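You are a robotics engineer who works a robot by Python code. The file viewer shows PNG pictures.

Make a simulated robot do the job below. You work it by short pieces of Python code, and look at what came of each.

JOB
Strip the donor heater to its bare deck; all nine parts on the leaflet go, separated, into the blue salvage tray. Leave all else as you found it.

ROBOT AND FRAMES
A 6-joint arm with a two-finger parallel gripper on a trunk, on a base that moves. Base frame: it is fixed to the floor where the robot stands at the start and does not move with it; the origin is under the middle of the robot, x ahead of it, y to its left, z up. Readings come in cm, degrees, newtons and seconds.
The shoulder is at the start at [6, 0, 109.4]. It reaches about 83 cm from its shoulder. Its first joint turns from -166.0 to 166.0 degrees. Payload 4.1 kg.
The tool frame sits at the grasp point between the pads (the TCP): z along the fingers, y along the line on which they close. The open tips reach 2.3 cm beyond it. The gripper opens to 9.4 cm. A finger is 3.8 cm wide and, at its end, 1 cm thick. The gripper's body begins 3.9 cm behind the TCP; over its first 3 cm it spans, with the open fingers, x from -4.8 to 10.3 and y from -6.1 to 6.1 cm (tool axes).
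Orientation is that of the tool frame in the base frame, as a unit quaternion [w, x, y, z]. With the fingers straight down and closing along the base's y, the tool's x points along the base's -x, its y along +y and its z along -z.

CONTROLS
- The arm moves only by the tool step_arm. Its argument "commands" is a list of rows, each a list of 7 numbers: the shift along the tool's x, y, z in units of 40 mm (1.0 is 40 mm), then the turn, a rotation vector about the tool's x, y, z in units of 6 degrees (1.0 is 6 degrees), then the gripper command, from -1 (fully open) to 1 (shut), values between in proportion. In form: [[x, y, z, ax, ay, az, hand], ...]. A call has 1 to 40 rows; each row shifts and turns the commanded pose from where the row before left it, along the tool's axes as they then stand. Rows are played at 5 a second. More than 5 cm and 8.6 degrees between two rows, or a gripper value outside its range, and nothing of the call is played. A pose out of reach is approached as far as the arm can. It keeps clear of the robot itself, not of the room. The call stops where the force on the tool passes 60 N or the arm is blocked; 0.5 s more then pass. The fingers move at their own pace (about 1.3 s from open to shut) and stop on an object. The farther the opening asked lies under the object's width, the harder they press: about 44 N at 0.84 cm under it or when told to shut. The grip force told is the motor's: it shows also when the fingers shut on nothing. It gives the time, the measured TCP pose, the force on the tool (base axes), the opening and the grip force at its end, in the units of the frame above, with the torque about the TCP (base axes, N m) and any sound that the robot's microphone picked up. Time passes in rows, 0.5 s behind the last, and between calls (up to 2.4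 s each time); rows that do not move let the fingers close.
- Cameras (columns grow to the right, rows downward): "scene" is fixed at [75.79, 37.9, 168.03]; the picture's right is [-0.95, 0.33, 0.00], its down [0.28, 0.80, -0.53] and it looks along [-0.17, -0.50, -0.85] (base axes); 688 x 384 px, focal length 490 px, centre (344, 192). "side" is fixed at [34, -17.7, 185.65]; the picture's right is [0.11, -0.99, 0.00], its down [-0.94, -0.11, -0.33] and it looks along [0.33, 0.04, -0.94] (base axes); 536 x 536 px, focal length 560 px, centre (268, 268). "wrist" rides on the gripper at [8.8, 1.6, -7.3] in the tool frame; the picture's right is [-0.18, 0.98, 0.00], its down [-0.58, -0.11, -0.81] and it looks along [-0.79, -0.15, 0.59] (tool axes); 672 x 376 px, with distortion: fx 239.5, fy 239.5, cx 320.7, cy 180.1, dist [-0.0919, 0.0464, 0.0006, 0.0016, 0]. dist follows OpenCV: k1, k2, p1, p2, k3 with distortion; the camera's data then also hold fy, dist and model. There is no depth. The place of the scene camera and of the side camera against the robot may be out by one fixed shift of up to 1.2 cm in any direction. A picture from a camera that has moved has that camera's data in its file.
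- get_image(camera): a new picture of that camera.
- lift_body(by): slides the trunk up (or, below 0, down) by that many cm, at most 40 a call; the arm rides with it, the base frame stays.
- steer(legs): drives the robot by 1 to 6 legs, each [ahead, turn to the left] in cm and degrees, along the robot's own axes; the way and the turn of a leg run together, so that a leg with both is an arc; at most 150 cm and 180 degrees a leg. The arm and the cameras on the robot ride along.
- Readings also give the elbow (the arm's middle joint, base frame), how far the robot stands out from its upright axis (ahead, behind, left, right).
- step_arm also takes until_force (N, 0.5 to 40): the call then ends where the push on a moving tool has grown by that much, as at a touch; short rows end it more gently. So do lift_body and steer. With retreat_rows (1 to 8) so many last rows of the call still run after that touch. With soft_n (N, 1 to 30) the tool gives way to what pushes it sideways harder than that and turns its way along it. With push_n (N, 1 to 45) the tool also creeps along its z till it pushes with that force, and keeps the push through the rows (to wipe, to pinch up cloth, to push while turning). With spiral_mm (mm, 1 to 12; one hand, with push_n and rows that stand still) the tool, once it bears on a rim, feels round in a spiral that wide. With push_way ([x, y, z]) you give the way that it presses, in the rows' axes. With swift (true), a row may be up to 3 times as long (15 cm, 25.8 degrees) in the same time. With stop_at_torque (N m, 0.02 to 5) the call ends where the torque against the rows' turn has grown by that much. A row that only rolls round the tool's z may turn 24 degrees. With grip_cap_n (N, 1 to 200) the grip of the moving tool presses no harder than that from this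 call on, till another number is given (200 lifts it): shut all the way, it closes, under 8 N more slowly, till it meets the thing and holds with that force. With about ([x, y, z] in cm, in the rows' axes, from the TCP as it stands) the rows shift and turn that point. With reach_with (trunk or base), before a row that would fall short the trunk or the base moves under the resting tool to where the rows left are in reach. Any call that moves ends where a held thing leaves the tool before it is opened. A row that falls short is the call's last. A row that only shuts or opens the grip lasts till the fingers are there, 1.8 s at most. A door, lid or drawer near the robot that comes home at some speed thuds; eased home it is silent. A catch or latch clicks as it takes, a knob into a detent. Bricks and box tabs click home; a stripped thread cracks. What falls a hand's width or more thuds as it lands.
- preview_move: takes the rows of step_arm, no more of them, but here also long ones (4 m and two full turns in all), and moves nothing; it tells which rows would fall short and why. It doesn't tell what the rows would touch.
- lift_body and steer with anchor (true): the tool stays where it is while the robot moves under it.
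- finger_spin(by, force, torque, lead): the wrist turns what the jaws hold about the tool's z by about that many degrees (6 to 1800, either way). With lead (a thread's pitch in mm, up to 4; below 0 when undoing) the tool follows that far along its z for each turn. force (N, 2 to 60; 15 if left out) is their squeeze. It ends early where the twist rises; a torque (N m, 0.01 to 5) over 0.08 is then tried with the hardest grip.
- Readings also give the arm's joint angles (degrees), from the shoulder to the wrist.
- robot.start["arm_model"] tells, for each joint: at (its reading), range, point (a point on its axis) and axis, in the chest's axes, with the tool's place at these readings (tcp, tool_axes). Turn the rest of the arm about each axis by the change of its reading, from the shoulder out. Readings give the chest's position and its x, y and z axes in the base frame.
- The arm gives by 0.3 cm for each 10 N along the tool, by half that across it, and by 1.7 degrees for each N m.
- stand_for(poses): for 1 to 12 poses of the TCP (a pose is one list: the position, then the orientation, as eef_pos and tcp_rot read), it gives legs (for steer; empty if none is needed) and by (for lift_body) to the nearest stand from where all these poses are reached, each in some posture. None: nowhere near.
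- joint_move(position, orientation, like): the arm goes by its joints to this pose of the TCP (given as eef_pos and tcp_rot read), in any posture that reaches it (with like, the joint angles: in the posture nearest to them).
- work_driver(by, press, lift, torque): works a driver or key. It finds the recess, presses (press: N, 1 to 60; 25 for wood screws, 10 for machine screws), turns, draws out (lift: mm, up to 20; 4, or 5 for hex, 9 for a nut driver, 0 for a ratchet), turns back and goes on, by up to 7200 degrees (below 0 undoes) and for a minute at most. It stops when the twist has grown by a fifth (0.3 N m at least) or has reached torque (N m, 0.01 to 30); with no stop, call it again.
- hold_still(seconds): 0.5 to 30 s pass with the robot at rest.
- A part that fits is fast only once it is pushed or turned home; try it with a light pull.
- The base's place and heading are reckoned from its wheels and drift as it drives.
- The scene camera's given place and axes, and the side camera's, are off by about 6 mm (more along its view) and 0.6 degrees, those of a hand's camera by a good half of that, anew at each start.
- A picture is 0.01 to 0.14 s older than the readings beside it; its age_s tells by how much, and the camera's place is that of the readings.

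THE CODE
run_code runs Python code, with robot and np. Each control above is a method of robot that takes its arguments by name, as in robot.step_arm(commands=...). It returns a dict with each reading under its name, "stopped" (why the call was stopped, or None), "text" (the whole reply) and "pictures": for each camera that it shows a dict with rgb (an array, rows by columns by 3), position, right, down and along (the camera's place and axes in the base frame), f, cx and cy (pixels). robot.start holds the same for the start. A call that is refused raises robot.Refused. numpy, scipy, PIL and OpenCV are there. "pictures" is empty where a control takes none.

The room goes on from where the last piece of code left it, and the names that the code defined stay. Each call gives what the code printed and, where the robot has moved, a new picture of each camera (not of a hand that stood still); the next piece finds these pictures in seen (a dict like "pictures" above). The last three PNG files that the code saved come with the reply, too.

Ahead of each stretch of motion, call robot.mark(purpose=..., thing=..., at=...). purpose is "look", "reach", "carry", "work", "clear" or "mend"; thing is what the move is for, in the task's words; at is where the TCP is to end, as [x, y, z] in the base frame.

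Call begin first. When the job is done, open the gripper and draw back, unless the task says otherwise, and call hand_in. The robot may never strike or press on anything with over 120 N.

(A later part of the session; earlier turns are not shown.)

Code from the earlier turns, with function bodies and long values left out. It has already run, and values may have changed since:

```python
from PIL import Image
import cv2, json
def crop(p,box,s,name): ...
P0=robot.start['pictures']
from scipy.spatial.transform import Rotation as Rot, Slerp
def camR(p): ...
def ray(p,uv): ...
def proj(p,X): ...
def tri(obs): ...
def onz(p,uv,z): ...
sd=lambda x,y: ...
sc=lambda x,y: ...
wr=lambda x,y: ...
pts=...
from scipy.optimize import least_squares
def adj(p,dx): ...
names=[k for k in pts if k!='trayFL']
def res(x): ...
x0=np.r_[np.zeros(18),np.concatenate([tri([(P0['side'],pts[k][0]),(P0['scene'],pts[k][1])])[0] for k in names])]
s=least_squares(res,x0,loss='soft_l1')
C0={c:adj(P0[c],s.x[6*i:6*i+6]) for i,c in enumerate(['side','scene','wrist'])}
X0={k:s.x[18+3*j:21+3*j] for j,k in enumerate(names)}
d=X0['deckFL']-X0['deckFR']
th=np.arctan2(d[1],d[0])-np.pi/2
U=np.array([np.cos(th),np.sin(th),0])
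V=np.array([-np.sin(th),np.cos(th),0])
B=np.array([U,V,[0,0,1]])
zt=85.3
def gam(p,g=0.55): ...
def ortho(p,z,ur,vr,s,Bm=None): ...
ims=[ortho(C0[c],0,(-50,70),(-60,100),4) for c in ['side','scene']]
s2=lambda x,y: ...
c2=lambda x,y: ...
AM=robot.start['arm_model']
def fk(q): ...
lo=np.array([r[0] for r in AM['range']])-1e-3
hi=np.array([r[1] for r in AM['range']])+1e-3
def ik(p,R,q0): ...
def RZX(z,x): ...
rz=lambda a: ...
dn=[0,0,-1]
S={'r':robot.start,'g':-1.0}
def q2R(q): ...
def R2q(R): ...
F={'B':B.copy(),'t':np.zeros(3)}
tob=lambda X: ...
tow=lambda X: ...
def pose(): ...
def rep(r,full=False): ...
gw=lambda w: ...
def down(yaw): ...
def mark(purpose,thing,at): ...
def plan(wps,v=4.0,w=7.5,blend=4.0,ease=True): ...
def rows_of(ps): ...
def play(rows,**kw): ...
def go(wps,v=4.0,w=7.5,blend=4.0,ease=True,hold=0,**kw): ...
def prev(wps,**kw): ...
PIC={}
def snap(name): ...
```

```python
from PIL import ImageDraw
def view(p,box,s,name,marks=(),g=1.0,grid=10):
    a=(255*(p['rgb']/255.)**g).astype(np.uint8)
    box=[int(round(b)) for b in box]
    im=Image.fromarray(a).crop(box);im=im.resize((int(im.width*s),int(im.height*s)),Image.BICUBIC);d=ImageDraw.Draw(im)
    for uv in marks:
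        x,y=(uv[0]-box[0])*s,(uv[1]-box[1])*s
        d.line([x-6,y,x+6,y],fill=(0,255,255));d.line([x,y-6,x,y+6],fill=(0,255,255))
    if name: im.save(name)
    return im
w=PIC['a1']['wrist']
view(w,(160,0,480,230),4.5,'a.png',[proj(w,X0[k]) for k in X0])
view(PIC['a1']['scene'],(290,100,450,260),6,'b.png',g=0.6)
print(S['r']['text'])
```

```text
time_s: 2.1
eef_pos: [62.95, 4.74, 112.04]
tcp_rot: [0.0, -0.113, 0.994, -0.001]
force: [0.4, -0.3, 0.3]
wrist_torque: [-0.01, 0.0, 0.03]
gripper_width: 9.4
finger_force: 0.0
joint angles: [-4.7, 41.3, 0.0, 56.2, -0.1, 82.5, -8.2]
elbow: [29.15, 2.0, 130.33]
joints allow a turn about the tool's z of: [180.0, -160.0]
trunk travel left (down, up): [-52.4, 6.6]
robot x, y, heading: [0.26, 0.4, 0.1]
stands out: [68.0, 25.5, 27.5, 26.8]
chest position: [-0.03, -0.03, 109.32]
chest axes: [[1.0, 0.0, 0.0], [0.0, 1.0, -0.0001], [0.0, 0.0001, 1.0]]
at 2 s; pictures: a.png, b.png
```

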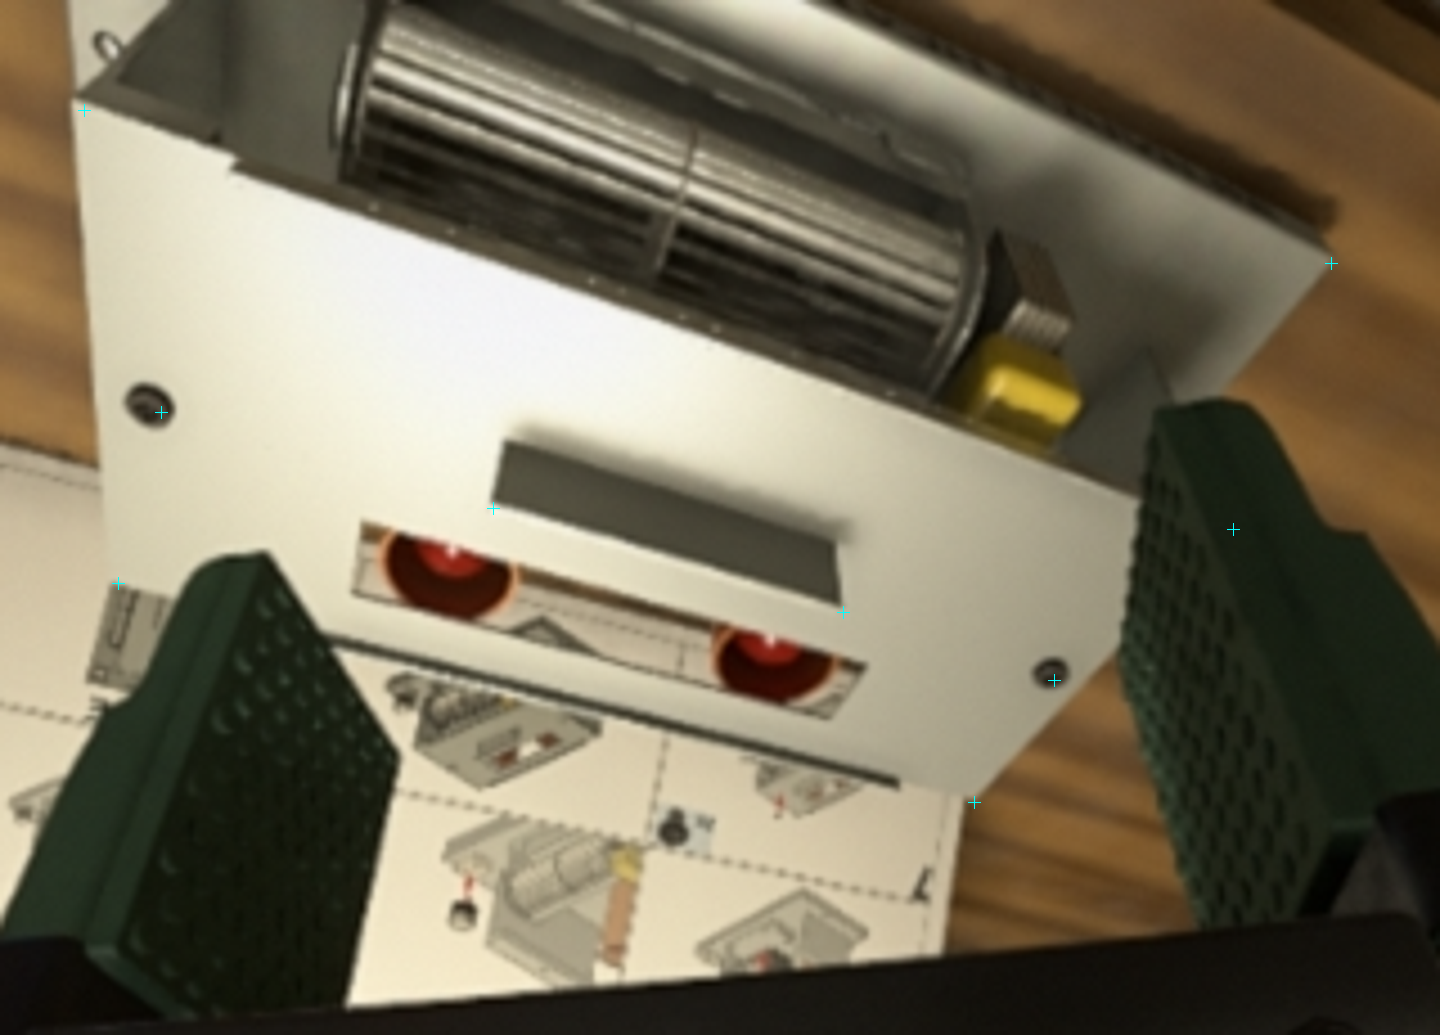

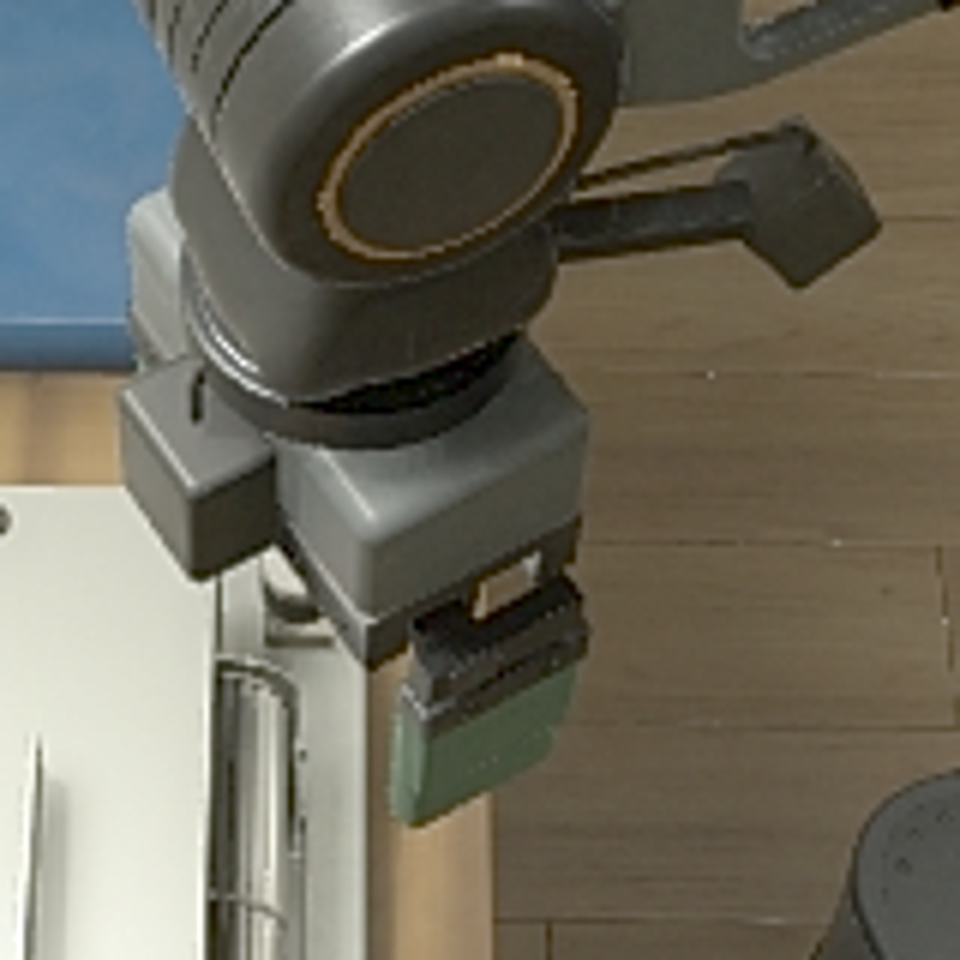

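```python
mark('reach','screwdriver',(58,25,112))
r=rep(robot.steer(legs=[[43.8,70.9]],anchor=True),True)
print(tob(r['chest position']),F['B']@np.array(r['chest axes'][0]))
snap('a2');
```

```text
time_s: 12.6
eef_pos: [64.31, 5.05, 112.04]
tcp_rot: [0.002, -0.116, 0.993, 0.001]
force: [0.0, 0.7, 0.5]
wrist_torque: [-0.01, 0.02, -0.03]
gripper_width: 9.4
finger_force: 0.1
joint angles: [112.9, 2.5, 0.0, 112.0, 0.2, 65.4, -55.2]
elbow: [40.32, 26.4, 140.34]
trunk travel left (down, up): [-52.4, 6.6]
robot x, y, heading: [34.22, 24.22, 71.3]
stands out: [26.3, 26.2, 27.4, 39.2]
chest position: [34.58, 24.08, 109.41]
chest axes: [[0.3225, 0.9466, 0.0], [-0.9466, 0.3225, 0.0001], [0.0001, 0.0, 1.0]]
cut short: leg 1
t 12.6 tcp(b) [ 59.14  25.76 112.04] z [0.003, 0.004, -1.0] yaw 212.4 F [-0.23  0.66  0.5 ] T [-0.02  0.02 -0.03] w 9.4 gf 0.1 stop None q [112.9, 2.5, 0.0, 112.0, 0.2, 65.4, -55.2] []
[ 24.83  34.05 109.41] [-0.  1.  0.]
at 13 s; pictures: scene, wrist, side
```

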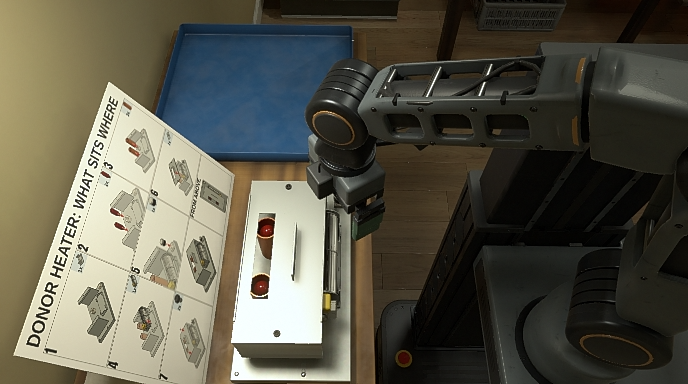

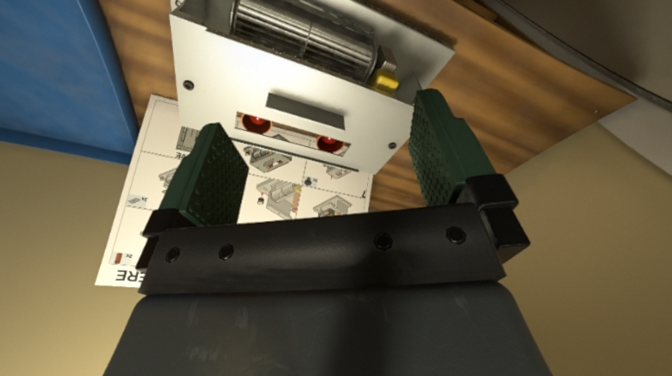

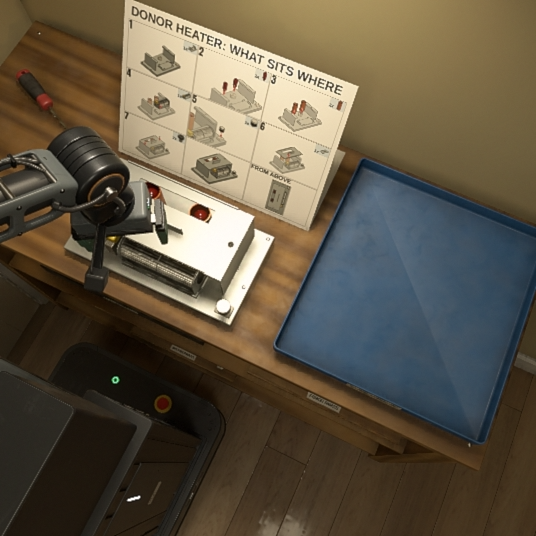

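```python
a2=PIC['a2']
print('red now',*[f for f in tri([(C0['side'],(163,403.5)),(C0['scene'],(403.5,358))])])
Xr=tri([(C0['side'],(163,403.5)),(C0['scene'],(403.5,358))])[0]
zr=Xr[2]
r0=onz(C0['scene'],c2(552,665),zr); g0=onz(C0['scene'],c2(428,706),zr-1); g1=onz(C0['side'],(115.5,380),zr-1)
print(r0,g0,Xr,g1,np.linalg.norm(g0-r0),np.linalg.norm(g1-Xr))
hd=np.degrees(np.arctan2(*(g1-Xr)[1::-1])-np.arctan2(*(g0-r0)[1::-1]));print('heading',hd,'centre',B@(Xr-rz(hd)@r0))
ims=[ortho(dict(C0['side'],rgb=a2['side']['rgb']),z,(10,70),(-10,90),8) for z in (24,5)]
Image.fromarray((255*(np.vstack(ims)/255.)**0.5).astype(np.uint8)).save('a.png')
view(a2['wrist'],(160,0,480,230),4.5,'b.png')
view(a2['side'],(0,280,280,536),4,'c.png',g=0.5)
```

```text
red now [47.54 11.39 24.85] [0.2 0.2]
[ -7.32 -16.78  24.85] [  7.65 -17.    23.85] [47.54 11.39 24.85] [52.48 26.27 23.85] 15.005586194274636 15.715573462244317
heading 72.46513511162394 centre [24.25 33.15 -0.  ]
at 13 s; pictures: a.png, b.png, c.png
```

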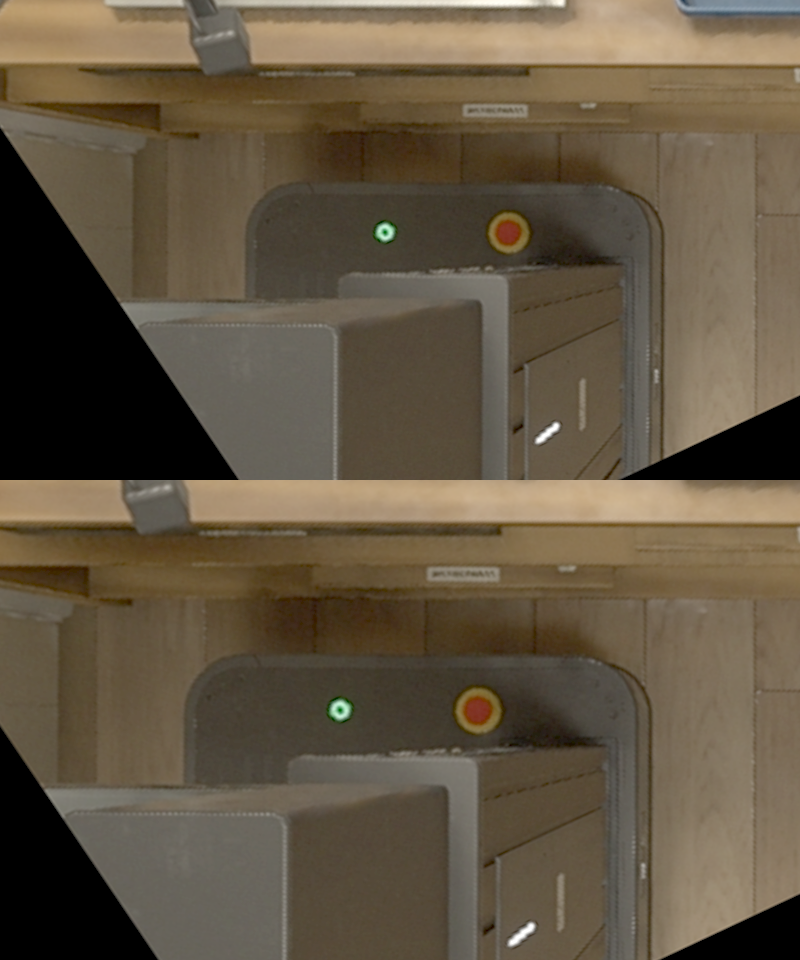

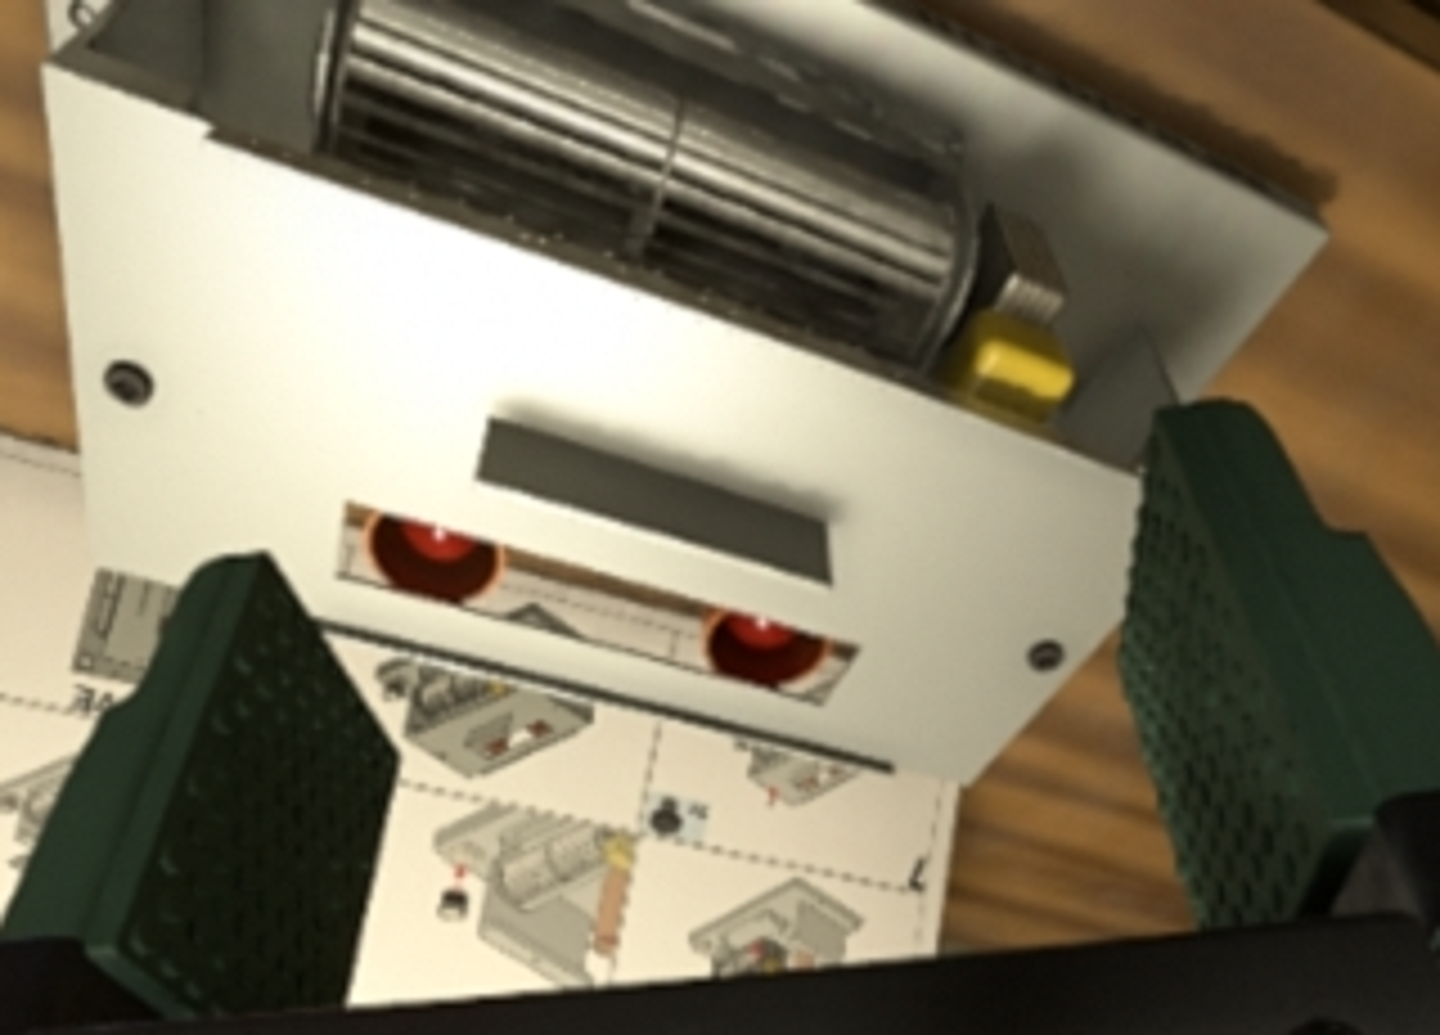

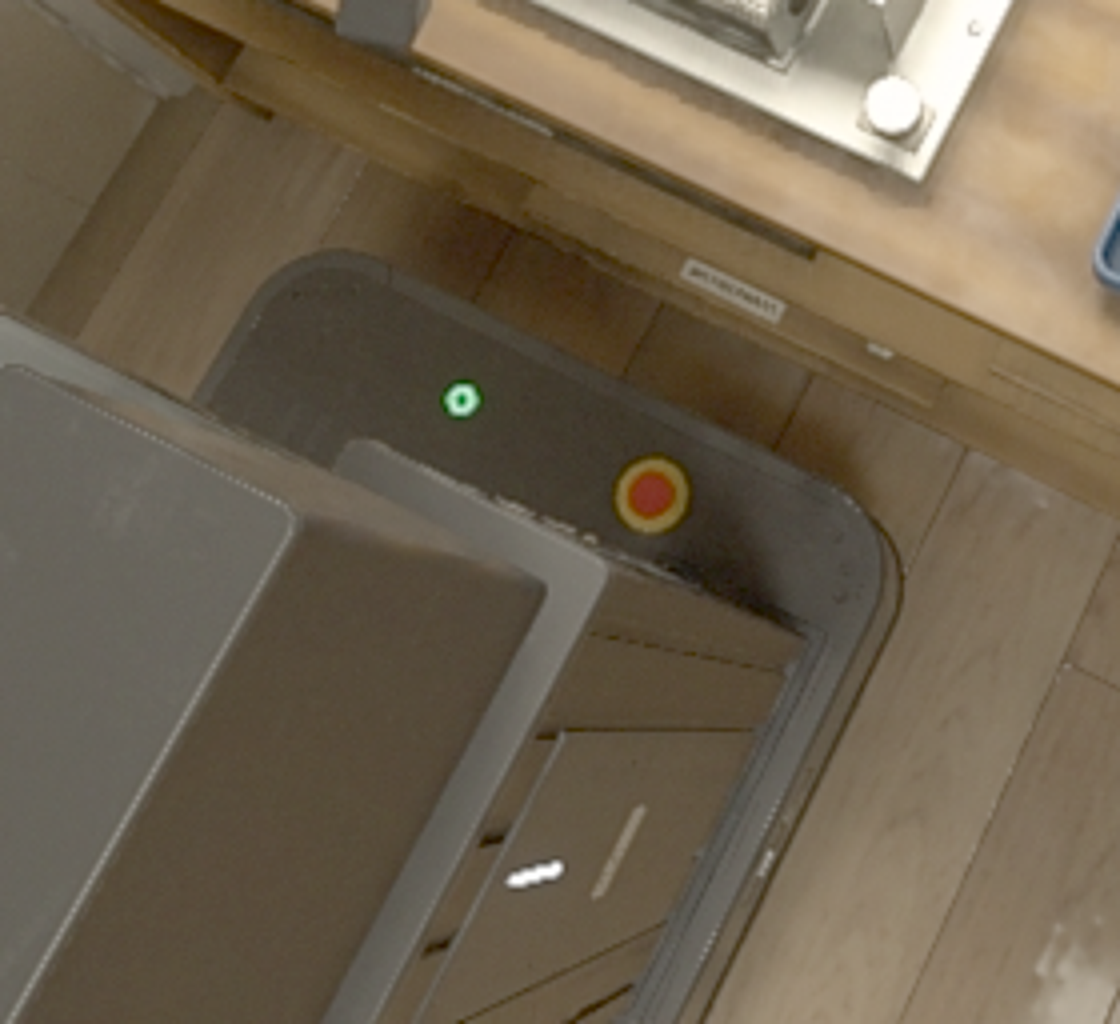

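```python
for dv in (11,13):
    for p,R in [((69,15-dv,118),down(200)),((69,15-dv,118),down(140)),((85.6,68.3-dv,88),down(243.6))]:
        print(dv,p,robot.preview_move(commands=rows_of([(np.array(p),R,-1)]))['text'])
```

```text
11 (69, 4, 118) every row is in reach
11 (69, 4, 118) every row is in reach
11 (85.6, 57.3, 88) every row is in reach
13 (69, 2, 118) every row is in reach
13 (69, 2, 118) every row is in reach
13 (85.6, 55.3, 88) every row is in reach
at 13 s; pictures: scene, wrist, side
```

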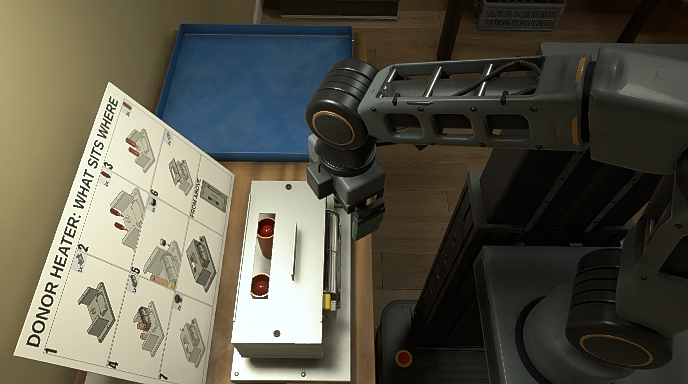

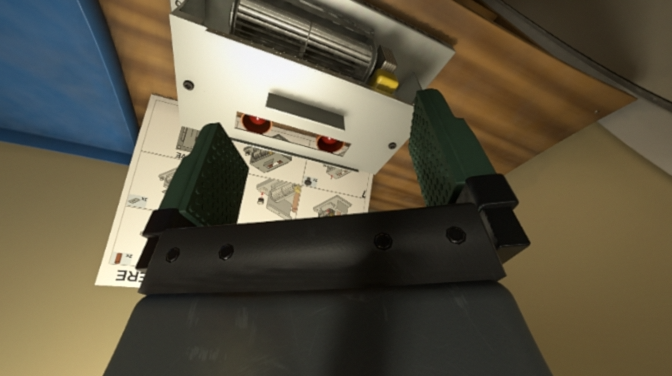

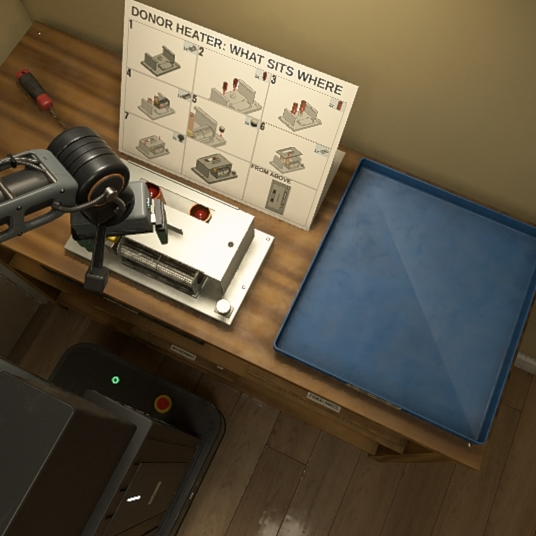

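```python
mark('reach','screwdriver',(59,38.8,112))
r=rep(robot.steer(legs=[[13,0]]),True)
print(tob(r['chest position']))
a3=snap('a3')
view(a3['wrist'],(0,0,480,300),3,'a.png')
```

```text
time_s: 14.4
eef_pos: [68.51, 17.68, 111.96]
tcp_rot: [0.001, -0.116, 0.993, 0.001]
force: [-0.4, 0.2, -0.1]
wrist_torque: [-0.02, 0.02, 0.0]
gripper_width: 9.4
finger_force: 0.1
joint angles: [112.9, 2.5, 0.0, 112.0, 0.2, 65.5, -55.2]
elbow: [44.68, 38.94, 140.69]
trunk travel left (down, up): [-52.4, 6.6]
robot x, y, heading: [39.18, 36.88, 71.3]
stands out: [26.1, 25.9, 27.5, 39.2]
chest position: [38.82, 36.62, 109.41]
chest axes: [[0.3206, 0.9472, 0.0], [-0.9472, 0.3206, 0.0], [0.0, 0.0, 1.0]]
t 14.4 tcp(b) [ 58.99  39.07 111.96] z [0.001, 0.003, -1.0] yaw 212.4 F [-0.44  0.06 -0.1 ] T [-0.03  0.01  0.  ] w 9.4 gf 0.1 stop None q [112.9, 2.5, 0.0, 112.0, 0.2, 65.5, -55.2] []
[ 24.74  47.28 109.41]
at 14 s; pictures: scene, wrist, side, a.png
```

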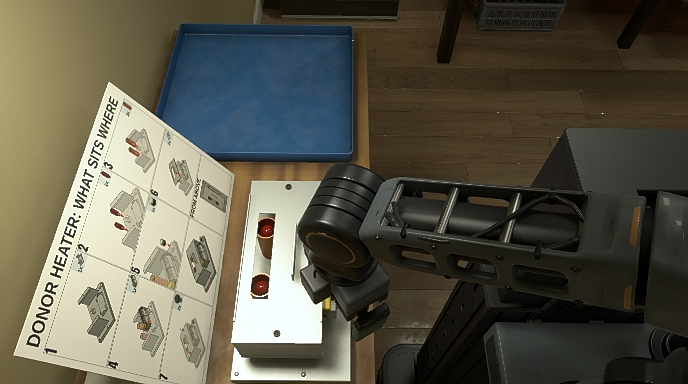

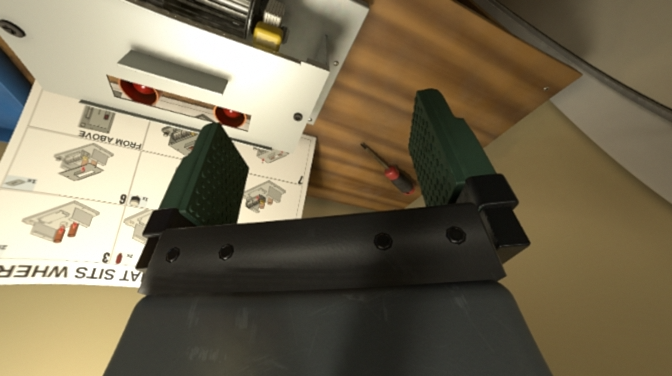

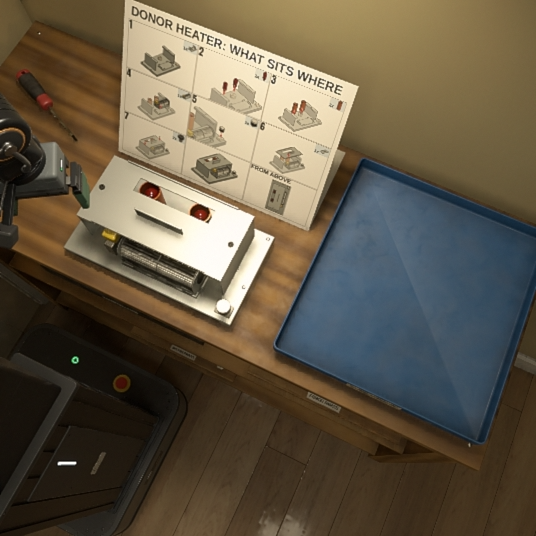

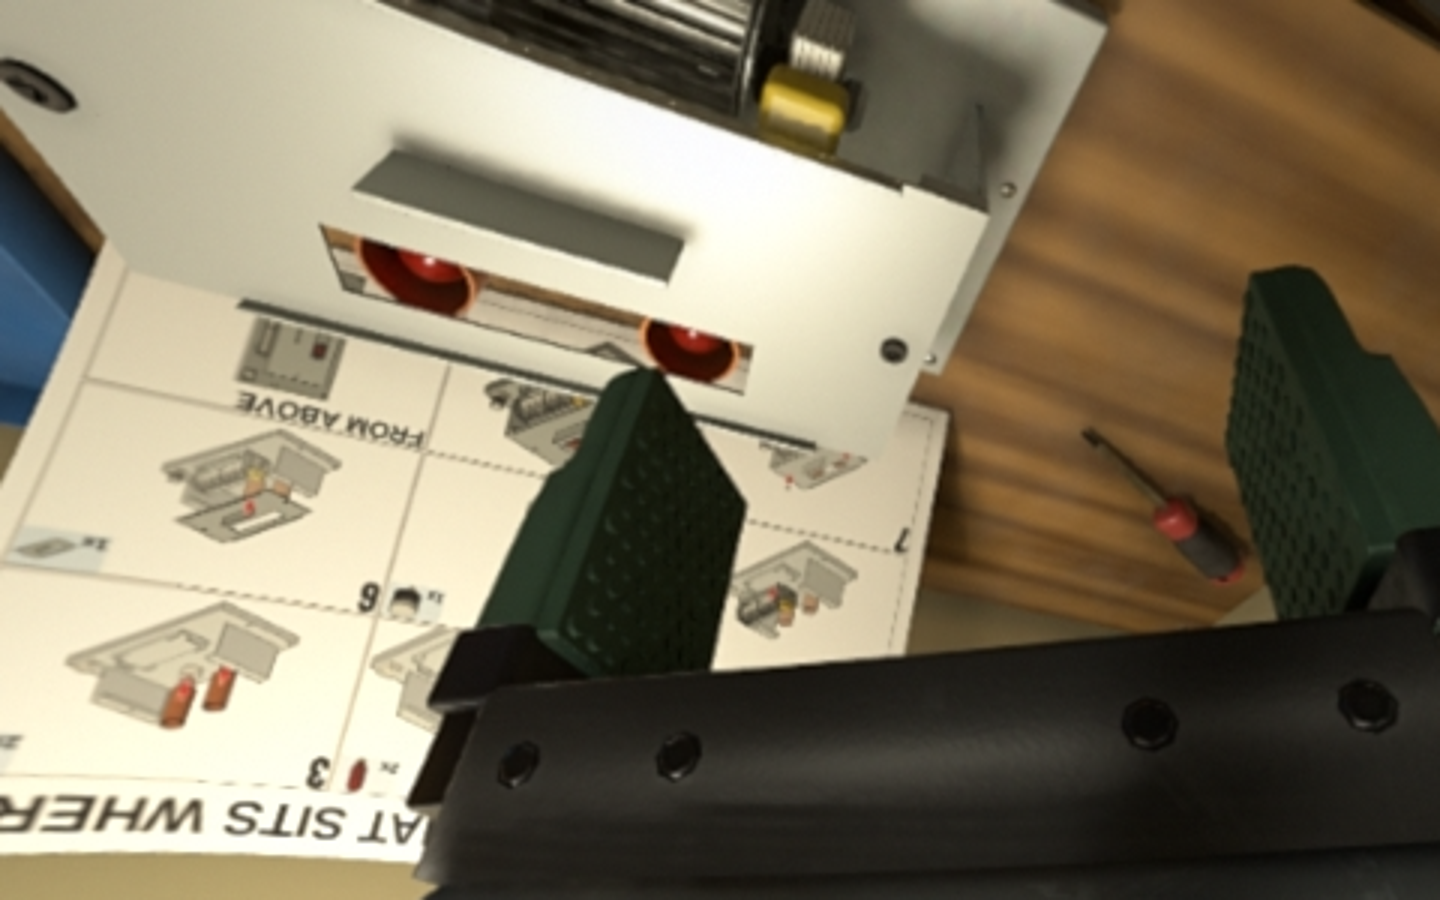

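```python
PIC['a0']=dict(P0,r=robot.start)
OBS=[];EP={'a0':0,'a1':0,'a2':1,'a3':2}
def add(pic,cam,org,s,**kw):
    for k,(x,y) in kw.items(): OBS.append((pic,cam,k,np.array([org[0]+x/s,org[1]+y/s])))
for k in names:
    for c,uv in zip(['side','scene','wrist'],pts[k]):
        if uv: OBS.append(('a0',c,k,np.array(uv)))
add('a0','side',(50,140),5,slotBL=(453,191),slotFL=(417,251),slotBR=(826,352),slotFR=(794,418),leafBL=(342,52))
add('a0','side',(110,0),5,leafBR=(996,1152))
add('a0','side',(0,50),10,tip=(772,910))
add('a0','scene',(215,165),5,slotBR=(220,240),slotFR=(305,240),slotFL=(265,669),riv1=(442,1047),riv2=(108,1045),leafBR=(99,54))
add('a0','wrist',(130,0),3.5,leafBR=(509,618))
add('a1','wrist',(160,0),4.5,screwA=(150,405),screwB=(1051,673),covFR=(74,100),finR=(492,505),finL=(842,606),deckFL=(1333,252),slotFR=(361,520),slotBR=(352,595),slotFL=(868,662),slotBL=(831,719))
add('a2','wrist',(160,0),4.5,screwA=(129,383),screwB=(1046,655),covFR=(45,65),finR=(476,481),finL=(833,587),deckFL=(1330,232),slotFR=(346,501),slotBR=(336,578),slotFL=(860,645),slotBL=(823,705))
add('a3','wrist',(0,0),3,screwA=(35,85),screwB=(894,350),covFL=(988,212),finR=(352,189),finL=(669,284),deckFL=(1108,22),slotFR=(319,224),slotBR=(343,290),slotFL=(755,345),slotBL=(744,394),leafBL=(949,411),leafBR=(106,240),tip=(1086,430),riv1=(1008,190),riv2=(930,358))
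HAND=[((1,-4.7),(657/3,367/3)),((-1,-4.7),(746/3,505/3)),((1,4.7),(1252/3,275/3)),((-1,4.7),(1227/3,437/3))]
def fproj(p,pos,R,X):
    c=(X-pos)@R;x,y=c[0]/c[2],c[1]/c[2]
    if 'dist' in p:
        k1,k2,p1,p2,_=p['dist'];r2=x*x+y*y;k=1+k1*r2+k2*r2*r2
        x,y=x*k+2*p1*x*y+p2*(r2+2*x*x),y*k+p1*(r2+2*y*y)+2*p2*x*y
    return np.array([p['f']*x+p['cx'],p['f']*y+p['cy']])
for k in PIC:
    r=PIC[k]['r'];Rt=q2R(r['tcp_rot']);w=PIC[k]['wrist']
    print(k,Rt.T@(w['position']-r['eef_pos']),np.degrees(Rot.from_matrix(Rt.T@camR(w)).as_rotvec()))
WP=np.mean([q2R(PIC[k]['r']['tcp_rot']).T@(PIC[k]['wrist']['position']-PIC[k]['r']['eef_pos']) for k in PIC],0)
WR=Rot.from_matrix([q2R(PIC[k]['r']['tcp_rot']).T@camR(PIC[k]['wrist']) for k in PIC]).mean().as_matrix()
CAL={'side':s.x[0:6],'scene':s.x[6:12],'wrist':s.x[12:18],'ep':{0:np.zeros(3)},'cur':2}
PIV=np.array([65,30,0.])
def epT(e):
    d=CAL['ep'].get(e,CAL['ep'][max(CAL['ep'])]);Rz=rz(d[2]);return Rz@B,PIV-Rz@PIV+np.r_[d[:2],0]
def cam(pic,c):
    q=adj(PIC[pic][c],CAL[c]);Bm,t=epT(EP.get(pic,CAL['cur']) if c=='wrist' else 0)
    q['position']=Bm@q['position']+t
    for k in ['right','down','along']: q[k]=Bm@q[k]
    return q
def toolcam(pic):
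    q=dict(PIC[pic]['wrist']);q['position']=WP;q['right'],q['down'],q['along']=WR.T;return adj(q,CAL['wrist'])
_snap=snap
def snap(name):
    EP[name]=CAL['cur'];return _snap(name)
XB={}
def ba(verbose=True):
    nm=sorted({o[2] for o in OBS});nm=[k for k in nm if sum(o[2]==k for o in OBS)>1];ne=max(EP.values())
    ob=[o for o in OBS if o[2] in nm]
    X=np.array([tri([(cam(o[0],o[1]),o[3]) for o in ob if o[2]==k])[0] for k in nm])
    keys=sorted({(o[0],o[1]) for o in ob});R0={k:camR(PIC[k[0]][k[1]]) for k in keys};ci={'side':0,'scene':1,'wrist':2};ix={k:i for i,k in enumerate(nm)}
    flat=[ix[k] for k in nm if k.startswith('cov') or k.startswith('slot')]
    def f(x,split=False):
        cc=x[:18].reshape(3,6);ep=np.vstack([np.zeros(3),x[18:18+3*ne].reshape(-1,3)]);a=x[18+3*ne];X=x[19+3*ne:].reshape(-1,3)
        dR=Rot.from_rotvec(np.radians(cc[:,3:])).as_matrix();C={};Rzs=[rz(e[2]) for e in ep]
        for k in keys:
            i=ci[k[1]];e=EP[k[0]] if i==2 else 0;Rz=Rzs[e]
            C[k]=(Rz@(B@(PIC[k[0]][k[1]]['position']+R0[k]@cc[i,:3])-PIV)+PIV+np.r_[ep[e,:2],0],Rz@B@R0[k]@dR[i])
        ro=np.array([fproj(PIC[o[0]][o[1]],*C[o[:2]],X[ix[o[2]]])-o[3] for o in ob])
        rh=np.array([fproj(P0['wrist'],WP+WR@cc[2,:3],WR@dR[2],np.array([a*h[0],h[1],2.3]))-uv for h,uv in HAND])
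        if split: return ro,rh
        return np.r_[(ro/np.array([[0.6 if o[1]=='wrist' else 0.4] for o in ob])).ravel(),rh.ravel()/1.5,(cc/np.array([[.8]*3+[.45]*3]*2+[[.22]*3+[.25]*3])).ravel(),ep[1:].ravel()/3,(X[flat,2]-X[flat,2].mean())/0.05]
    x0=np.r_[CAL['side'],CAL['scene'],CAL['wrist'],np.concatenate([CAL['ep'].get(e,CAL['ep'][max(CAL['ep'])]) for e in range(1,ne+1)]),1.4,X.ravel()]
    s=least_squares(f,x0,loss='soft_l1',f_scale=1.5);x=s.x
    CAL['side'],CAL['scene'],CAL['wrist']=x[:18].reshape(3,6)
    for e in range(1,ne+1): CAL['ep'][e]=x[15+3*e:18+3*e]
    for k,p in zip(nm,x[19+3*ne:].reshape(-1,3)): XB[k]=p
    F['B'],F['t']=epT(CAL['cur'])
    ro,rh=f(x,True);print('cost',s.cost,'rms',ro.std(),'a',x[18+3*ne],'hand',rh.ravel());print(x[:18].reshape(3,6),CAL['ep'])
    print([(o[:3],e) for o,e in zip(ob,ro) if np.abs(e).max()>1.3])
    if verbose:
        for k in nm: print(k,XB[k])
ba()
```

```text
a1 [ 8.7   1.53 -7.09] [-38.72 -46.71  92.39]
a2 [ 8.76  1.63 -7.21] [-38.75 -46.7   92.47]
a3 [ 8.81  1.54 -7.23] [-38.99 -46.76  92.22]
a0 [ 8.67  1.66 -7.  ] [-38.76 -46.92  92.23]
cost 72.81508106424238 rms 1.3705578788878583 a 1.781797772614154 hand [ 0.92  0.19  0.47 -1.2  -0.54 -0.28 -0.42  1.36]
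[[ 0.79 -0.69  0.8  -0.07  0.26  0.06]
 [ 0.48  0.14  0.59  0.1   0.09 -0.46]
 [ 0.05  0.01  0.35  0.03  0.3   0.13]] {0: array([0., 0., 0.]), 1: array([-0.67, -0.46, -0.24]), 2: array([-0.59, -0.51, -0.51])}
[(('a0', 'scene', 'leafBR'), array([-0.08, -2.42])), (('a3', 'wrist', 'leafBR'), array([  0.91, -16.52]))]
covBL [74.73 41.11 96.3 ]
covBR [74.67 13.14 96.32]
covFL [61.71 41.03 96.29]
covFR [61.76 13.15 96.29]
deckFL [57.35 44.43 87.17]
deckFR [57.45  9.77 87.23]
finL [66.37 31.61 98.71]
finR [66.35 22.62 98.73]
knob [59.37 11.88 90.27]
leafBL [80.29 46.64 85.62]
leafBR [80.68  4.61 86.06]
riv1 [64.79 43.56 87.49]
riv2 [75.25 43.56 87.4 ]
screwA [68.21 14.45 96.44]
screwB [68.24 39.81 96.45]
slotBL [72.73 34.58 96.33]
slotBR [72.81 19.69 96.33]
slotFL [70.05 34.54 96.3 ]
slotFR [70.06 19.65 96.3 ]
tip [78.68 55.5  85.45]
at 14 s; pictures: none, as the robot has not moved
```

```python
OBS[:]=[o for o in OBS if o[:3]!=('a3','wrist','leafBR')]
ba(False);print(XB['tip'],XB['leafBL'],XB['leafBR'],XB['screwA'],XB['screwB'])
mark('reach','screwdriver',(85,67.5,87.8))
go([((80.3,58,98),down(243.5),7.5)])
a4=snap('a4')
view(a4['wrist'],(200,0,460,220),5,'a.png',g=0.7)
```

```text
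cost 24.48761999569036 rms 0.2579838380385104 a 1.7804738259845627 hand [ 0.95  0.1   0.44 -1.21 -0.54 -0.17 -0.38  1.53]
[[ 0.87 -0.9   0.73 -0.2   0.24  0.03]
 [ 0.65 -0.14  0.53 -0.08 -0.03 -0.5 ]
 [ 0.07  0.03  0.35  0.15  0.23  0.04]] {0: array([0., 0., 0.]), 1: array([-0.67, -0.46, -0.24]), 2: array([-0.6 , -0.5 , -0.45])}
[]
[78.66 55.51 85.32] [80.27 46.62 85.53] [80.95  4.63 85.25] [68.22 14.4  96.42] [68.24 39.79 96.39]
t 17.2 tcp(b) [80.21 57.96 98.09] z [-0.0, -0.003, -1.0] yaw 243.5 F [ 0.13 -0.06 -0.6 ] T [0.01 0.01 0.02] w 7.4 gf 0.1 stop None q [84.9, 45.6, 0.0, 73.0, -0.2, 61.5, -58.5] []
  >> ["joints allow a turn about the tool's z of: [230.0, -110.0]"]
at 17 s; pictures: scene, wrist, side, a.png
```

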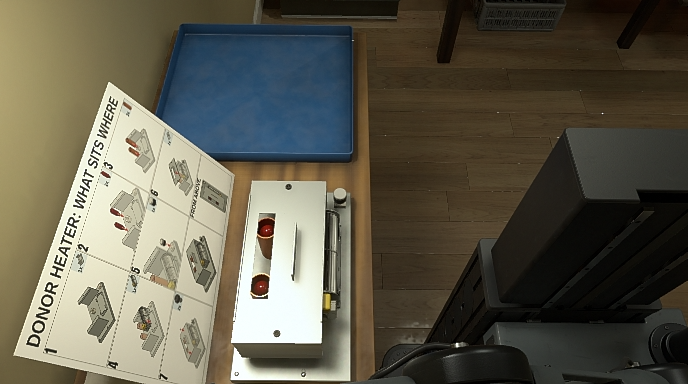

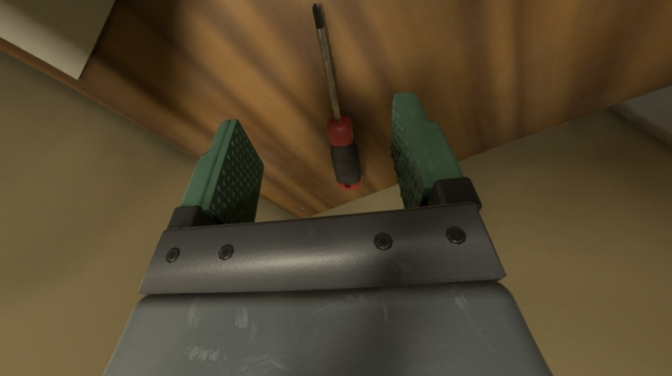

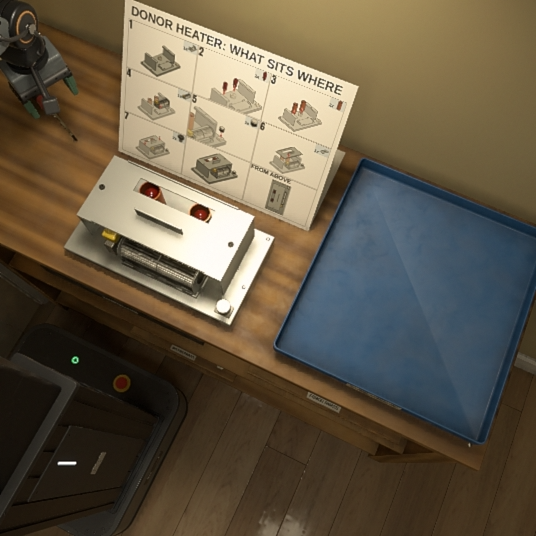

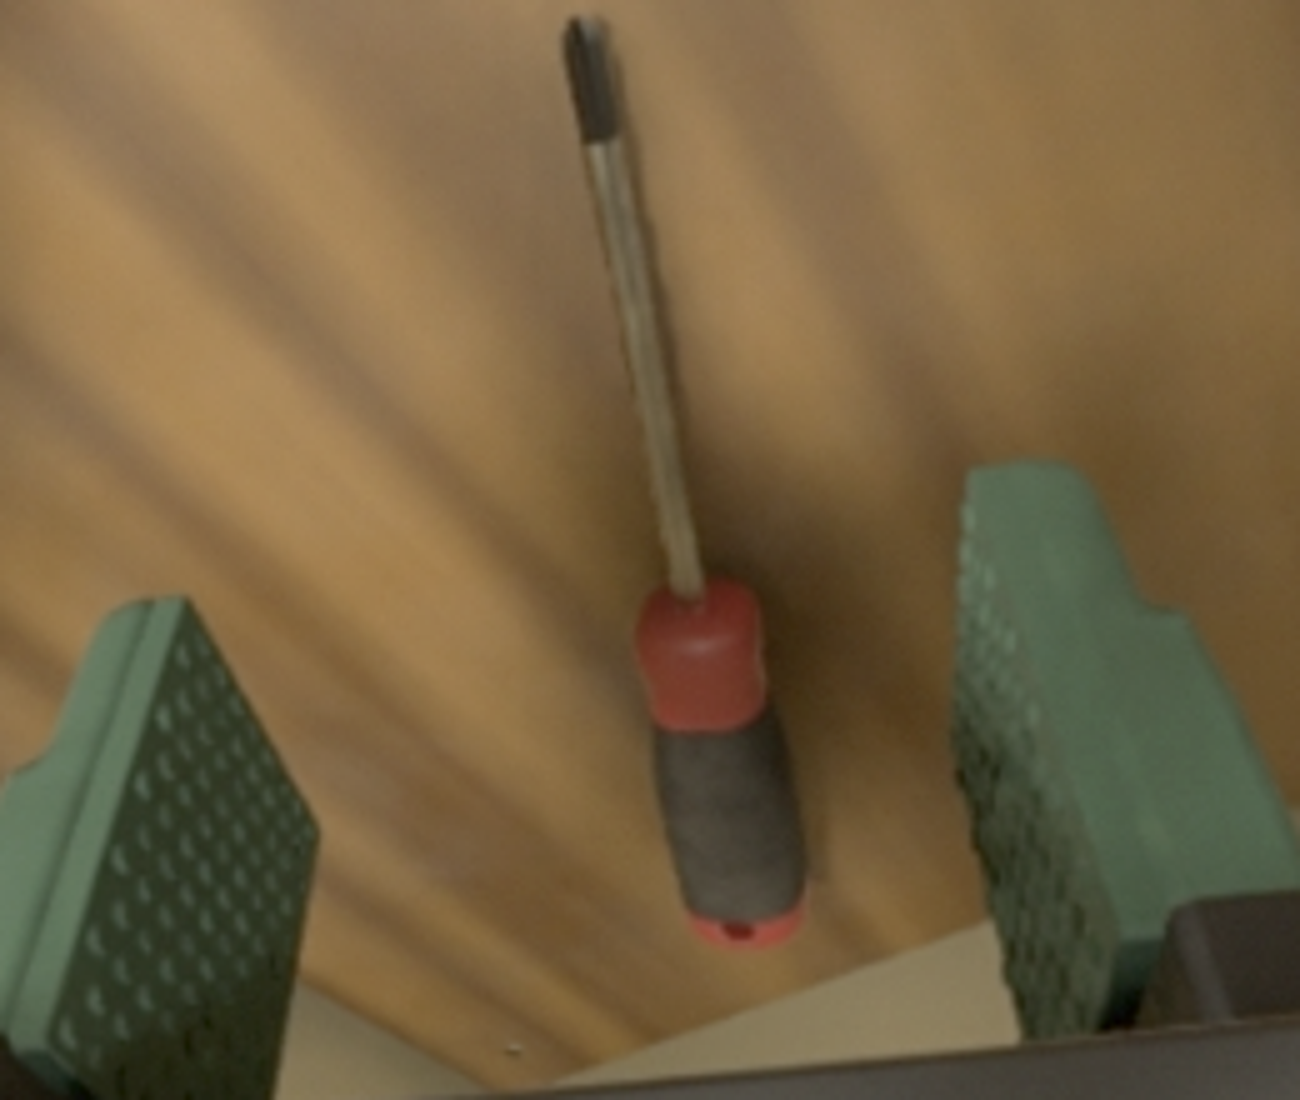

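```python
add('a4','wrist',(200,0),5,tip=(579,18),band=(602,143),junc=(689,607),hole=(740,931),dot=(514,1050))
add('a4','wrist',(0,0),1,leafBL=(79,79.5))
add('a0','side',(0,50),10,band=(725,853),junc=(497,578),hole=(232,227))
add('a0','side',(0,0),1,dot=(39.4,33.6))
add('a3','wrist',(0,0),3,junc=(1168,506))
ba()
c4=cam('a4','wrist');cs=cam('a0','side');c3=cam('a3','wrist')
d=XB['junc']-XB['band'];d/=np.linalg.norm(d);print(d,np.degrees(np.arctan2(d[1],d[0])),np.degrees(np.arcsin(d[2])))
d2=XB['hole']-XB['tip'];print(np.degrees(np.arctan2(d2[1],d2[0])),np.linalg.norm(d2))
w4=lambda x,y:(200+x/5,y/5)
for a,b in [((636,640),(761,620)),((657,790),(797,790)),((682,900),(806,890))]:
    A,Bb=onz(c4,w4(*a),86.7),onz(c4,w4(*b),86.7);print((A+Bb)/2,np.linalg.norm(np.cross(A-Bb,d)))
view(c3,(350,130,430,205),14,'a.png',[proj(c3,XB[k]) for k in ['tip','band','junc','hole']],g=0.7)
```

```text
cost 406.67731948199116 rms 6.425590050774165 a 1.777737172184801 hand [ 0.5  -0.1   0.13 -1.66 -0.49 -0.11 -0.47  1.37]
[[ 0.98 -0.11  0.71  0.35  0.2  -0.03]
 [ 0.83  0.03  0.49  0.04 -0.23 -0.4 ]
 [ 0.09 -0.05  0.36 -0.24  0.2  -0.04]] {0: array([0., 0., 0.]), 1: array([-0.66, -0.47, -0.21]), 2: array([-0.59, -0.51, -0.46])}
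[(('a0', 'side', 'leafBL'), array([ -0.26, -58.75])), (('a3', 'wrist', 'leafBL'), array([-3.16, 60.89]))]
band [79.2  56.7  86.38]
covBL [74.84 41.16 96.35]
covBR [74.83 13.13 96.36]
covFL [61.79 41.04 96.32]
covFR [61.88 13.14 96.32]
deckFL [57.49 44.45 87.12]
deckFR [57.64  9.75 87.2 ]
dot [99.14 78.33 84.8 ]
finL [66.46 31.61 98.73]
finR [66.45 22.62 98.76]
hole [87.51 73.77 87.16]
junc [83.03 64.75 86.12]
knob [59.53 11.86 90.25]
leafBL [88.14 48.91 94.29]
leafBR [81.11  4.69 85.5 ]
riv1 [64.93 43.58 87.45]
riv2 [75.41 43.6  87.41]
screwA [68.34 14.43 96.48]
screwB [68.34 39.83 96.47]
slotBL [72.85 34.61 96.37]
slotBR [72.95 19.68 96.37]
slotFL [70.15 34.56 96.34]
slotFR [70.19 19.64 96.34]
tip [78.6  55.37 85.93]
[ 0.43  0.9  -0.03] 64.54701437446136 -1.657008963728378
64.1510450759511 20.474288333103612
[82.99 64.94 86.7 ] 2.496561875910741
[85.08 69.33 86.7 ] 3.1505527190475573
[86.9  73.02 86.7 ] 3.167266626884084
at 17 s; pictures: a.png
```

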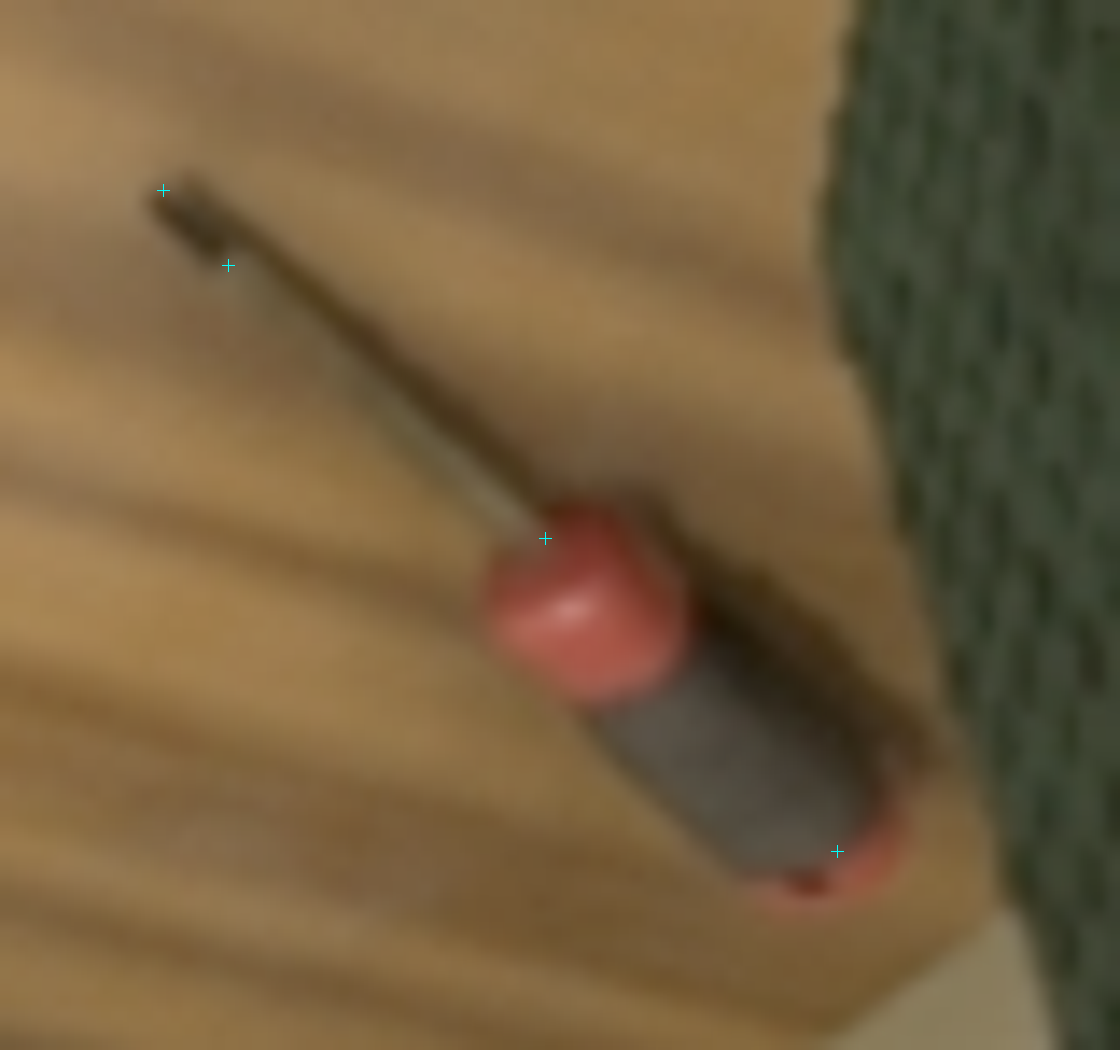

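```python
OBS[:]=[o for o in OBS if o[:3] not in [('a4','wrist','leafBL'),('a3','wrist','tip'),('a3','wrist','junc')]]
add('a3','wrist',(350,130),14,tip=(152,195),band=(222,257),junc=(530,565),hole=(808,885))
ba(False)
for k in ['tip','band','junc','hole','dot','leafBL','leafBR','screwA','screwB','covFL']: print(k,XB[k])
c4=cam('a4','wrist');cs=cam('a0','side');c3=cam('a3','wrist')
for a,b in [((636,640),(761,620)),((657,790),(797,790)),((682,900),(806,890))]:
    A,Bb=onz(c4,w4(*a),86.7),onz(c4,w4(*b),86.7);print((A+Bb)/2,np.linalg.norm(np.cross(A-Bb,d)))
s1=lambda x,y:(x/10,50+y/10)
for a,b in [((185,295),(302,225)),((265,410),(390,335)),((365,490),(460,430)),((410,570),(525,510))]:
    A,Bb=onz(cs,s1(*a),86.7),onz(cs,s1(*b),86.7);print((A+Bb)/2,np.linalg.norm(np.cross(A-Bb,d)))
```

```text
cost 30.16165153497482 rms 0.2742019752145199 a 1.787312212793469 hand [ 0.97  0.04  0.45 -1.14 -0.74 -0.04 -0.65  1.72]
[[ 0.93 -0.67  0.72 -0.07  0.19  0.03]
 [ 0.67 -0.19  0.46 -0.12 -0.03 -0.56]
 [ 0.05  0.03  0.33  0.15  0.33  0.02]] {0: array([0., 0., 0.]), 1: array([-0.67, -0.45, -0.26]), 2: array([-0.62, -0.49, -0.42])}
[]
tip [78.53 55.39 85.66]
band [79.21 56.85 85.8 ]
junc [82.61 64.2  86.72]
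hole [86.78 72.68 88.  ]
dot [98.58 77.78 84.97]
leafBL [80.33 46.75 85.43]
leafBR [80.96  4.68 85.23]
screwA [68.22 14.43 96.41]
screwB [68.22 39.83 96.39]
covFL [61.66 41.04 96.23]
[82.85 64.88 86.7 ] 2.4928888257462924
[84.91 69.24 86.7 ] 3.14227496500211
[86.7 72.9 86.7] 3.1534439373646928
[86.82 73.11 86.7 ] 2.838671467346152
[85.19 69.95 86.7 ] 3.0113339833060926
[84.12 67.16 86.7 ] 2.3148608538978817
[82.95 65.05 86.7 ] 2.622510260556061
at 17 s; pictures: none, as the robot has not moved
```

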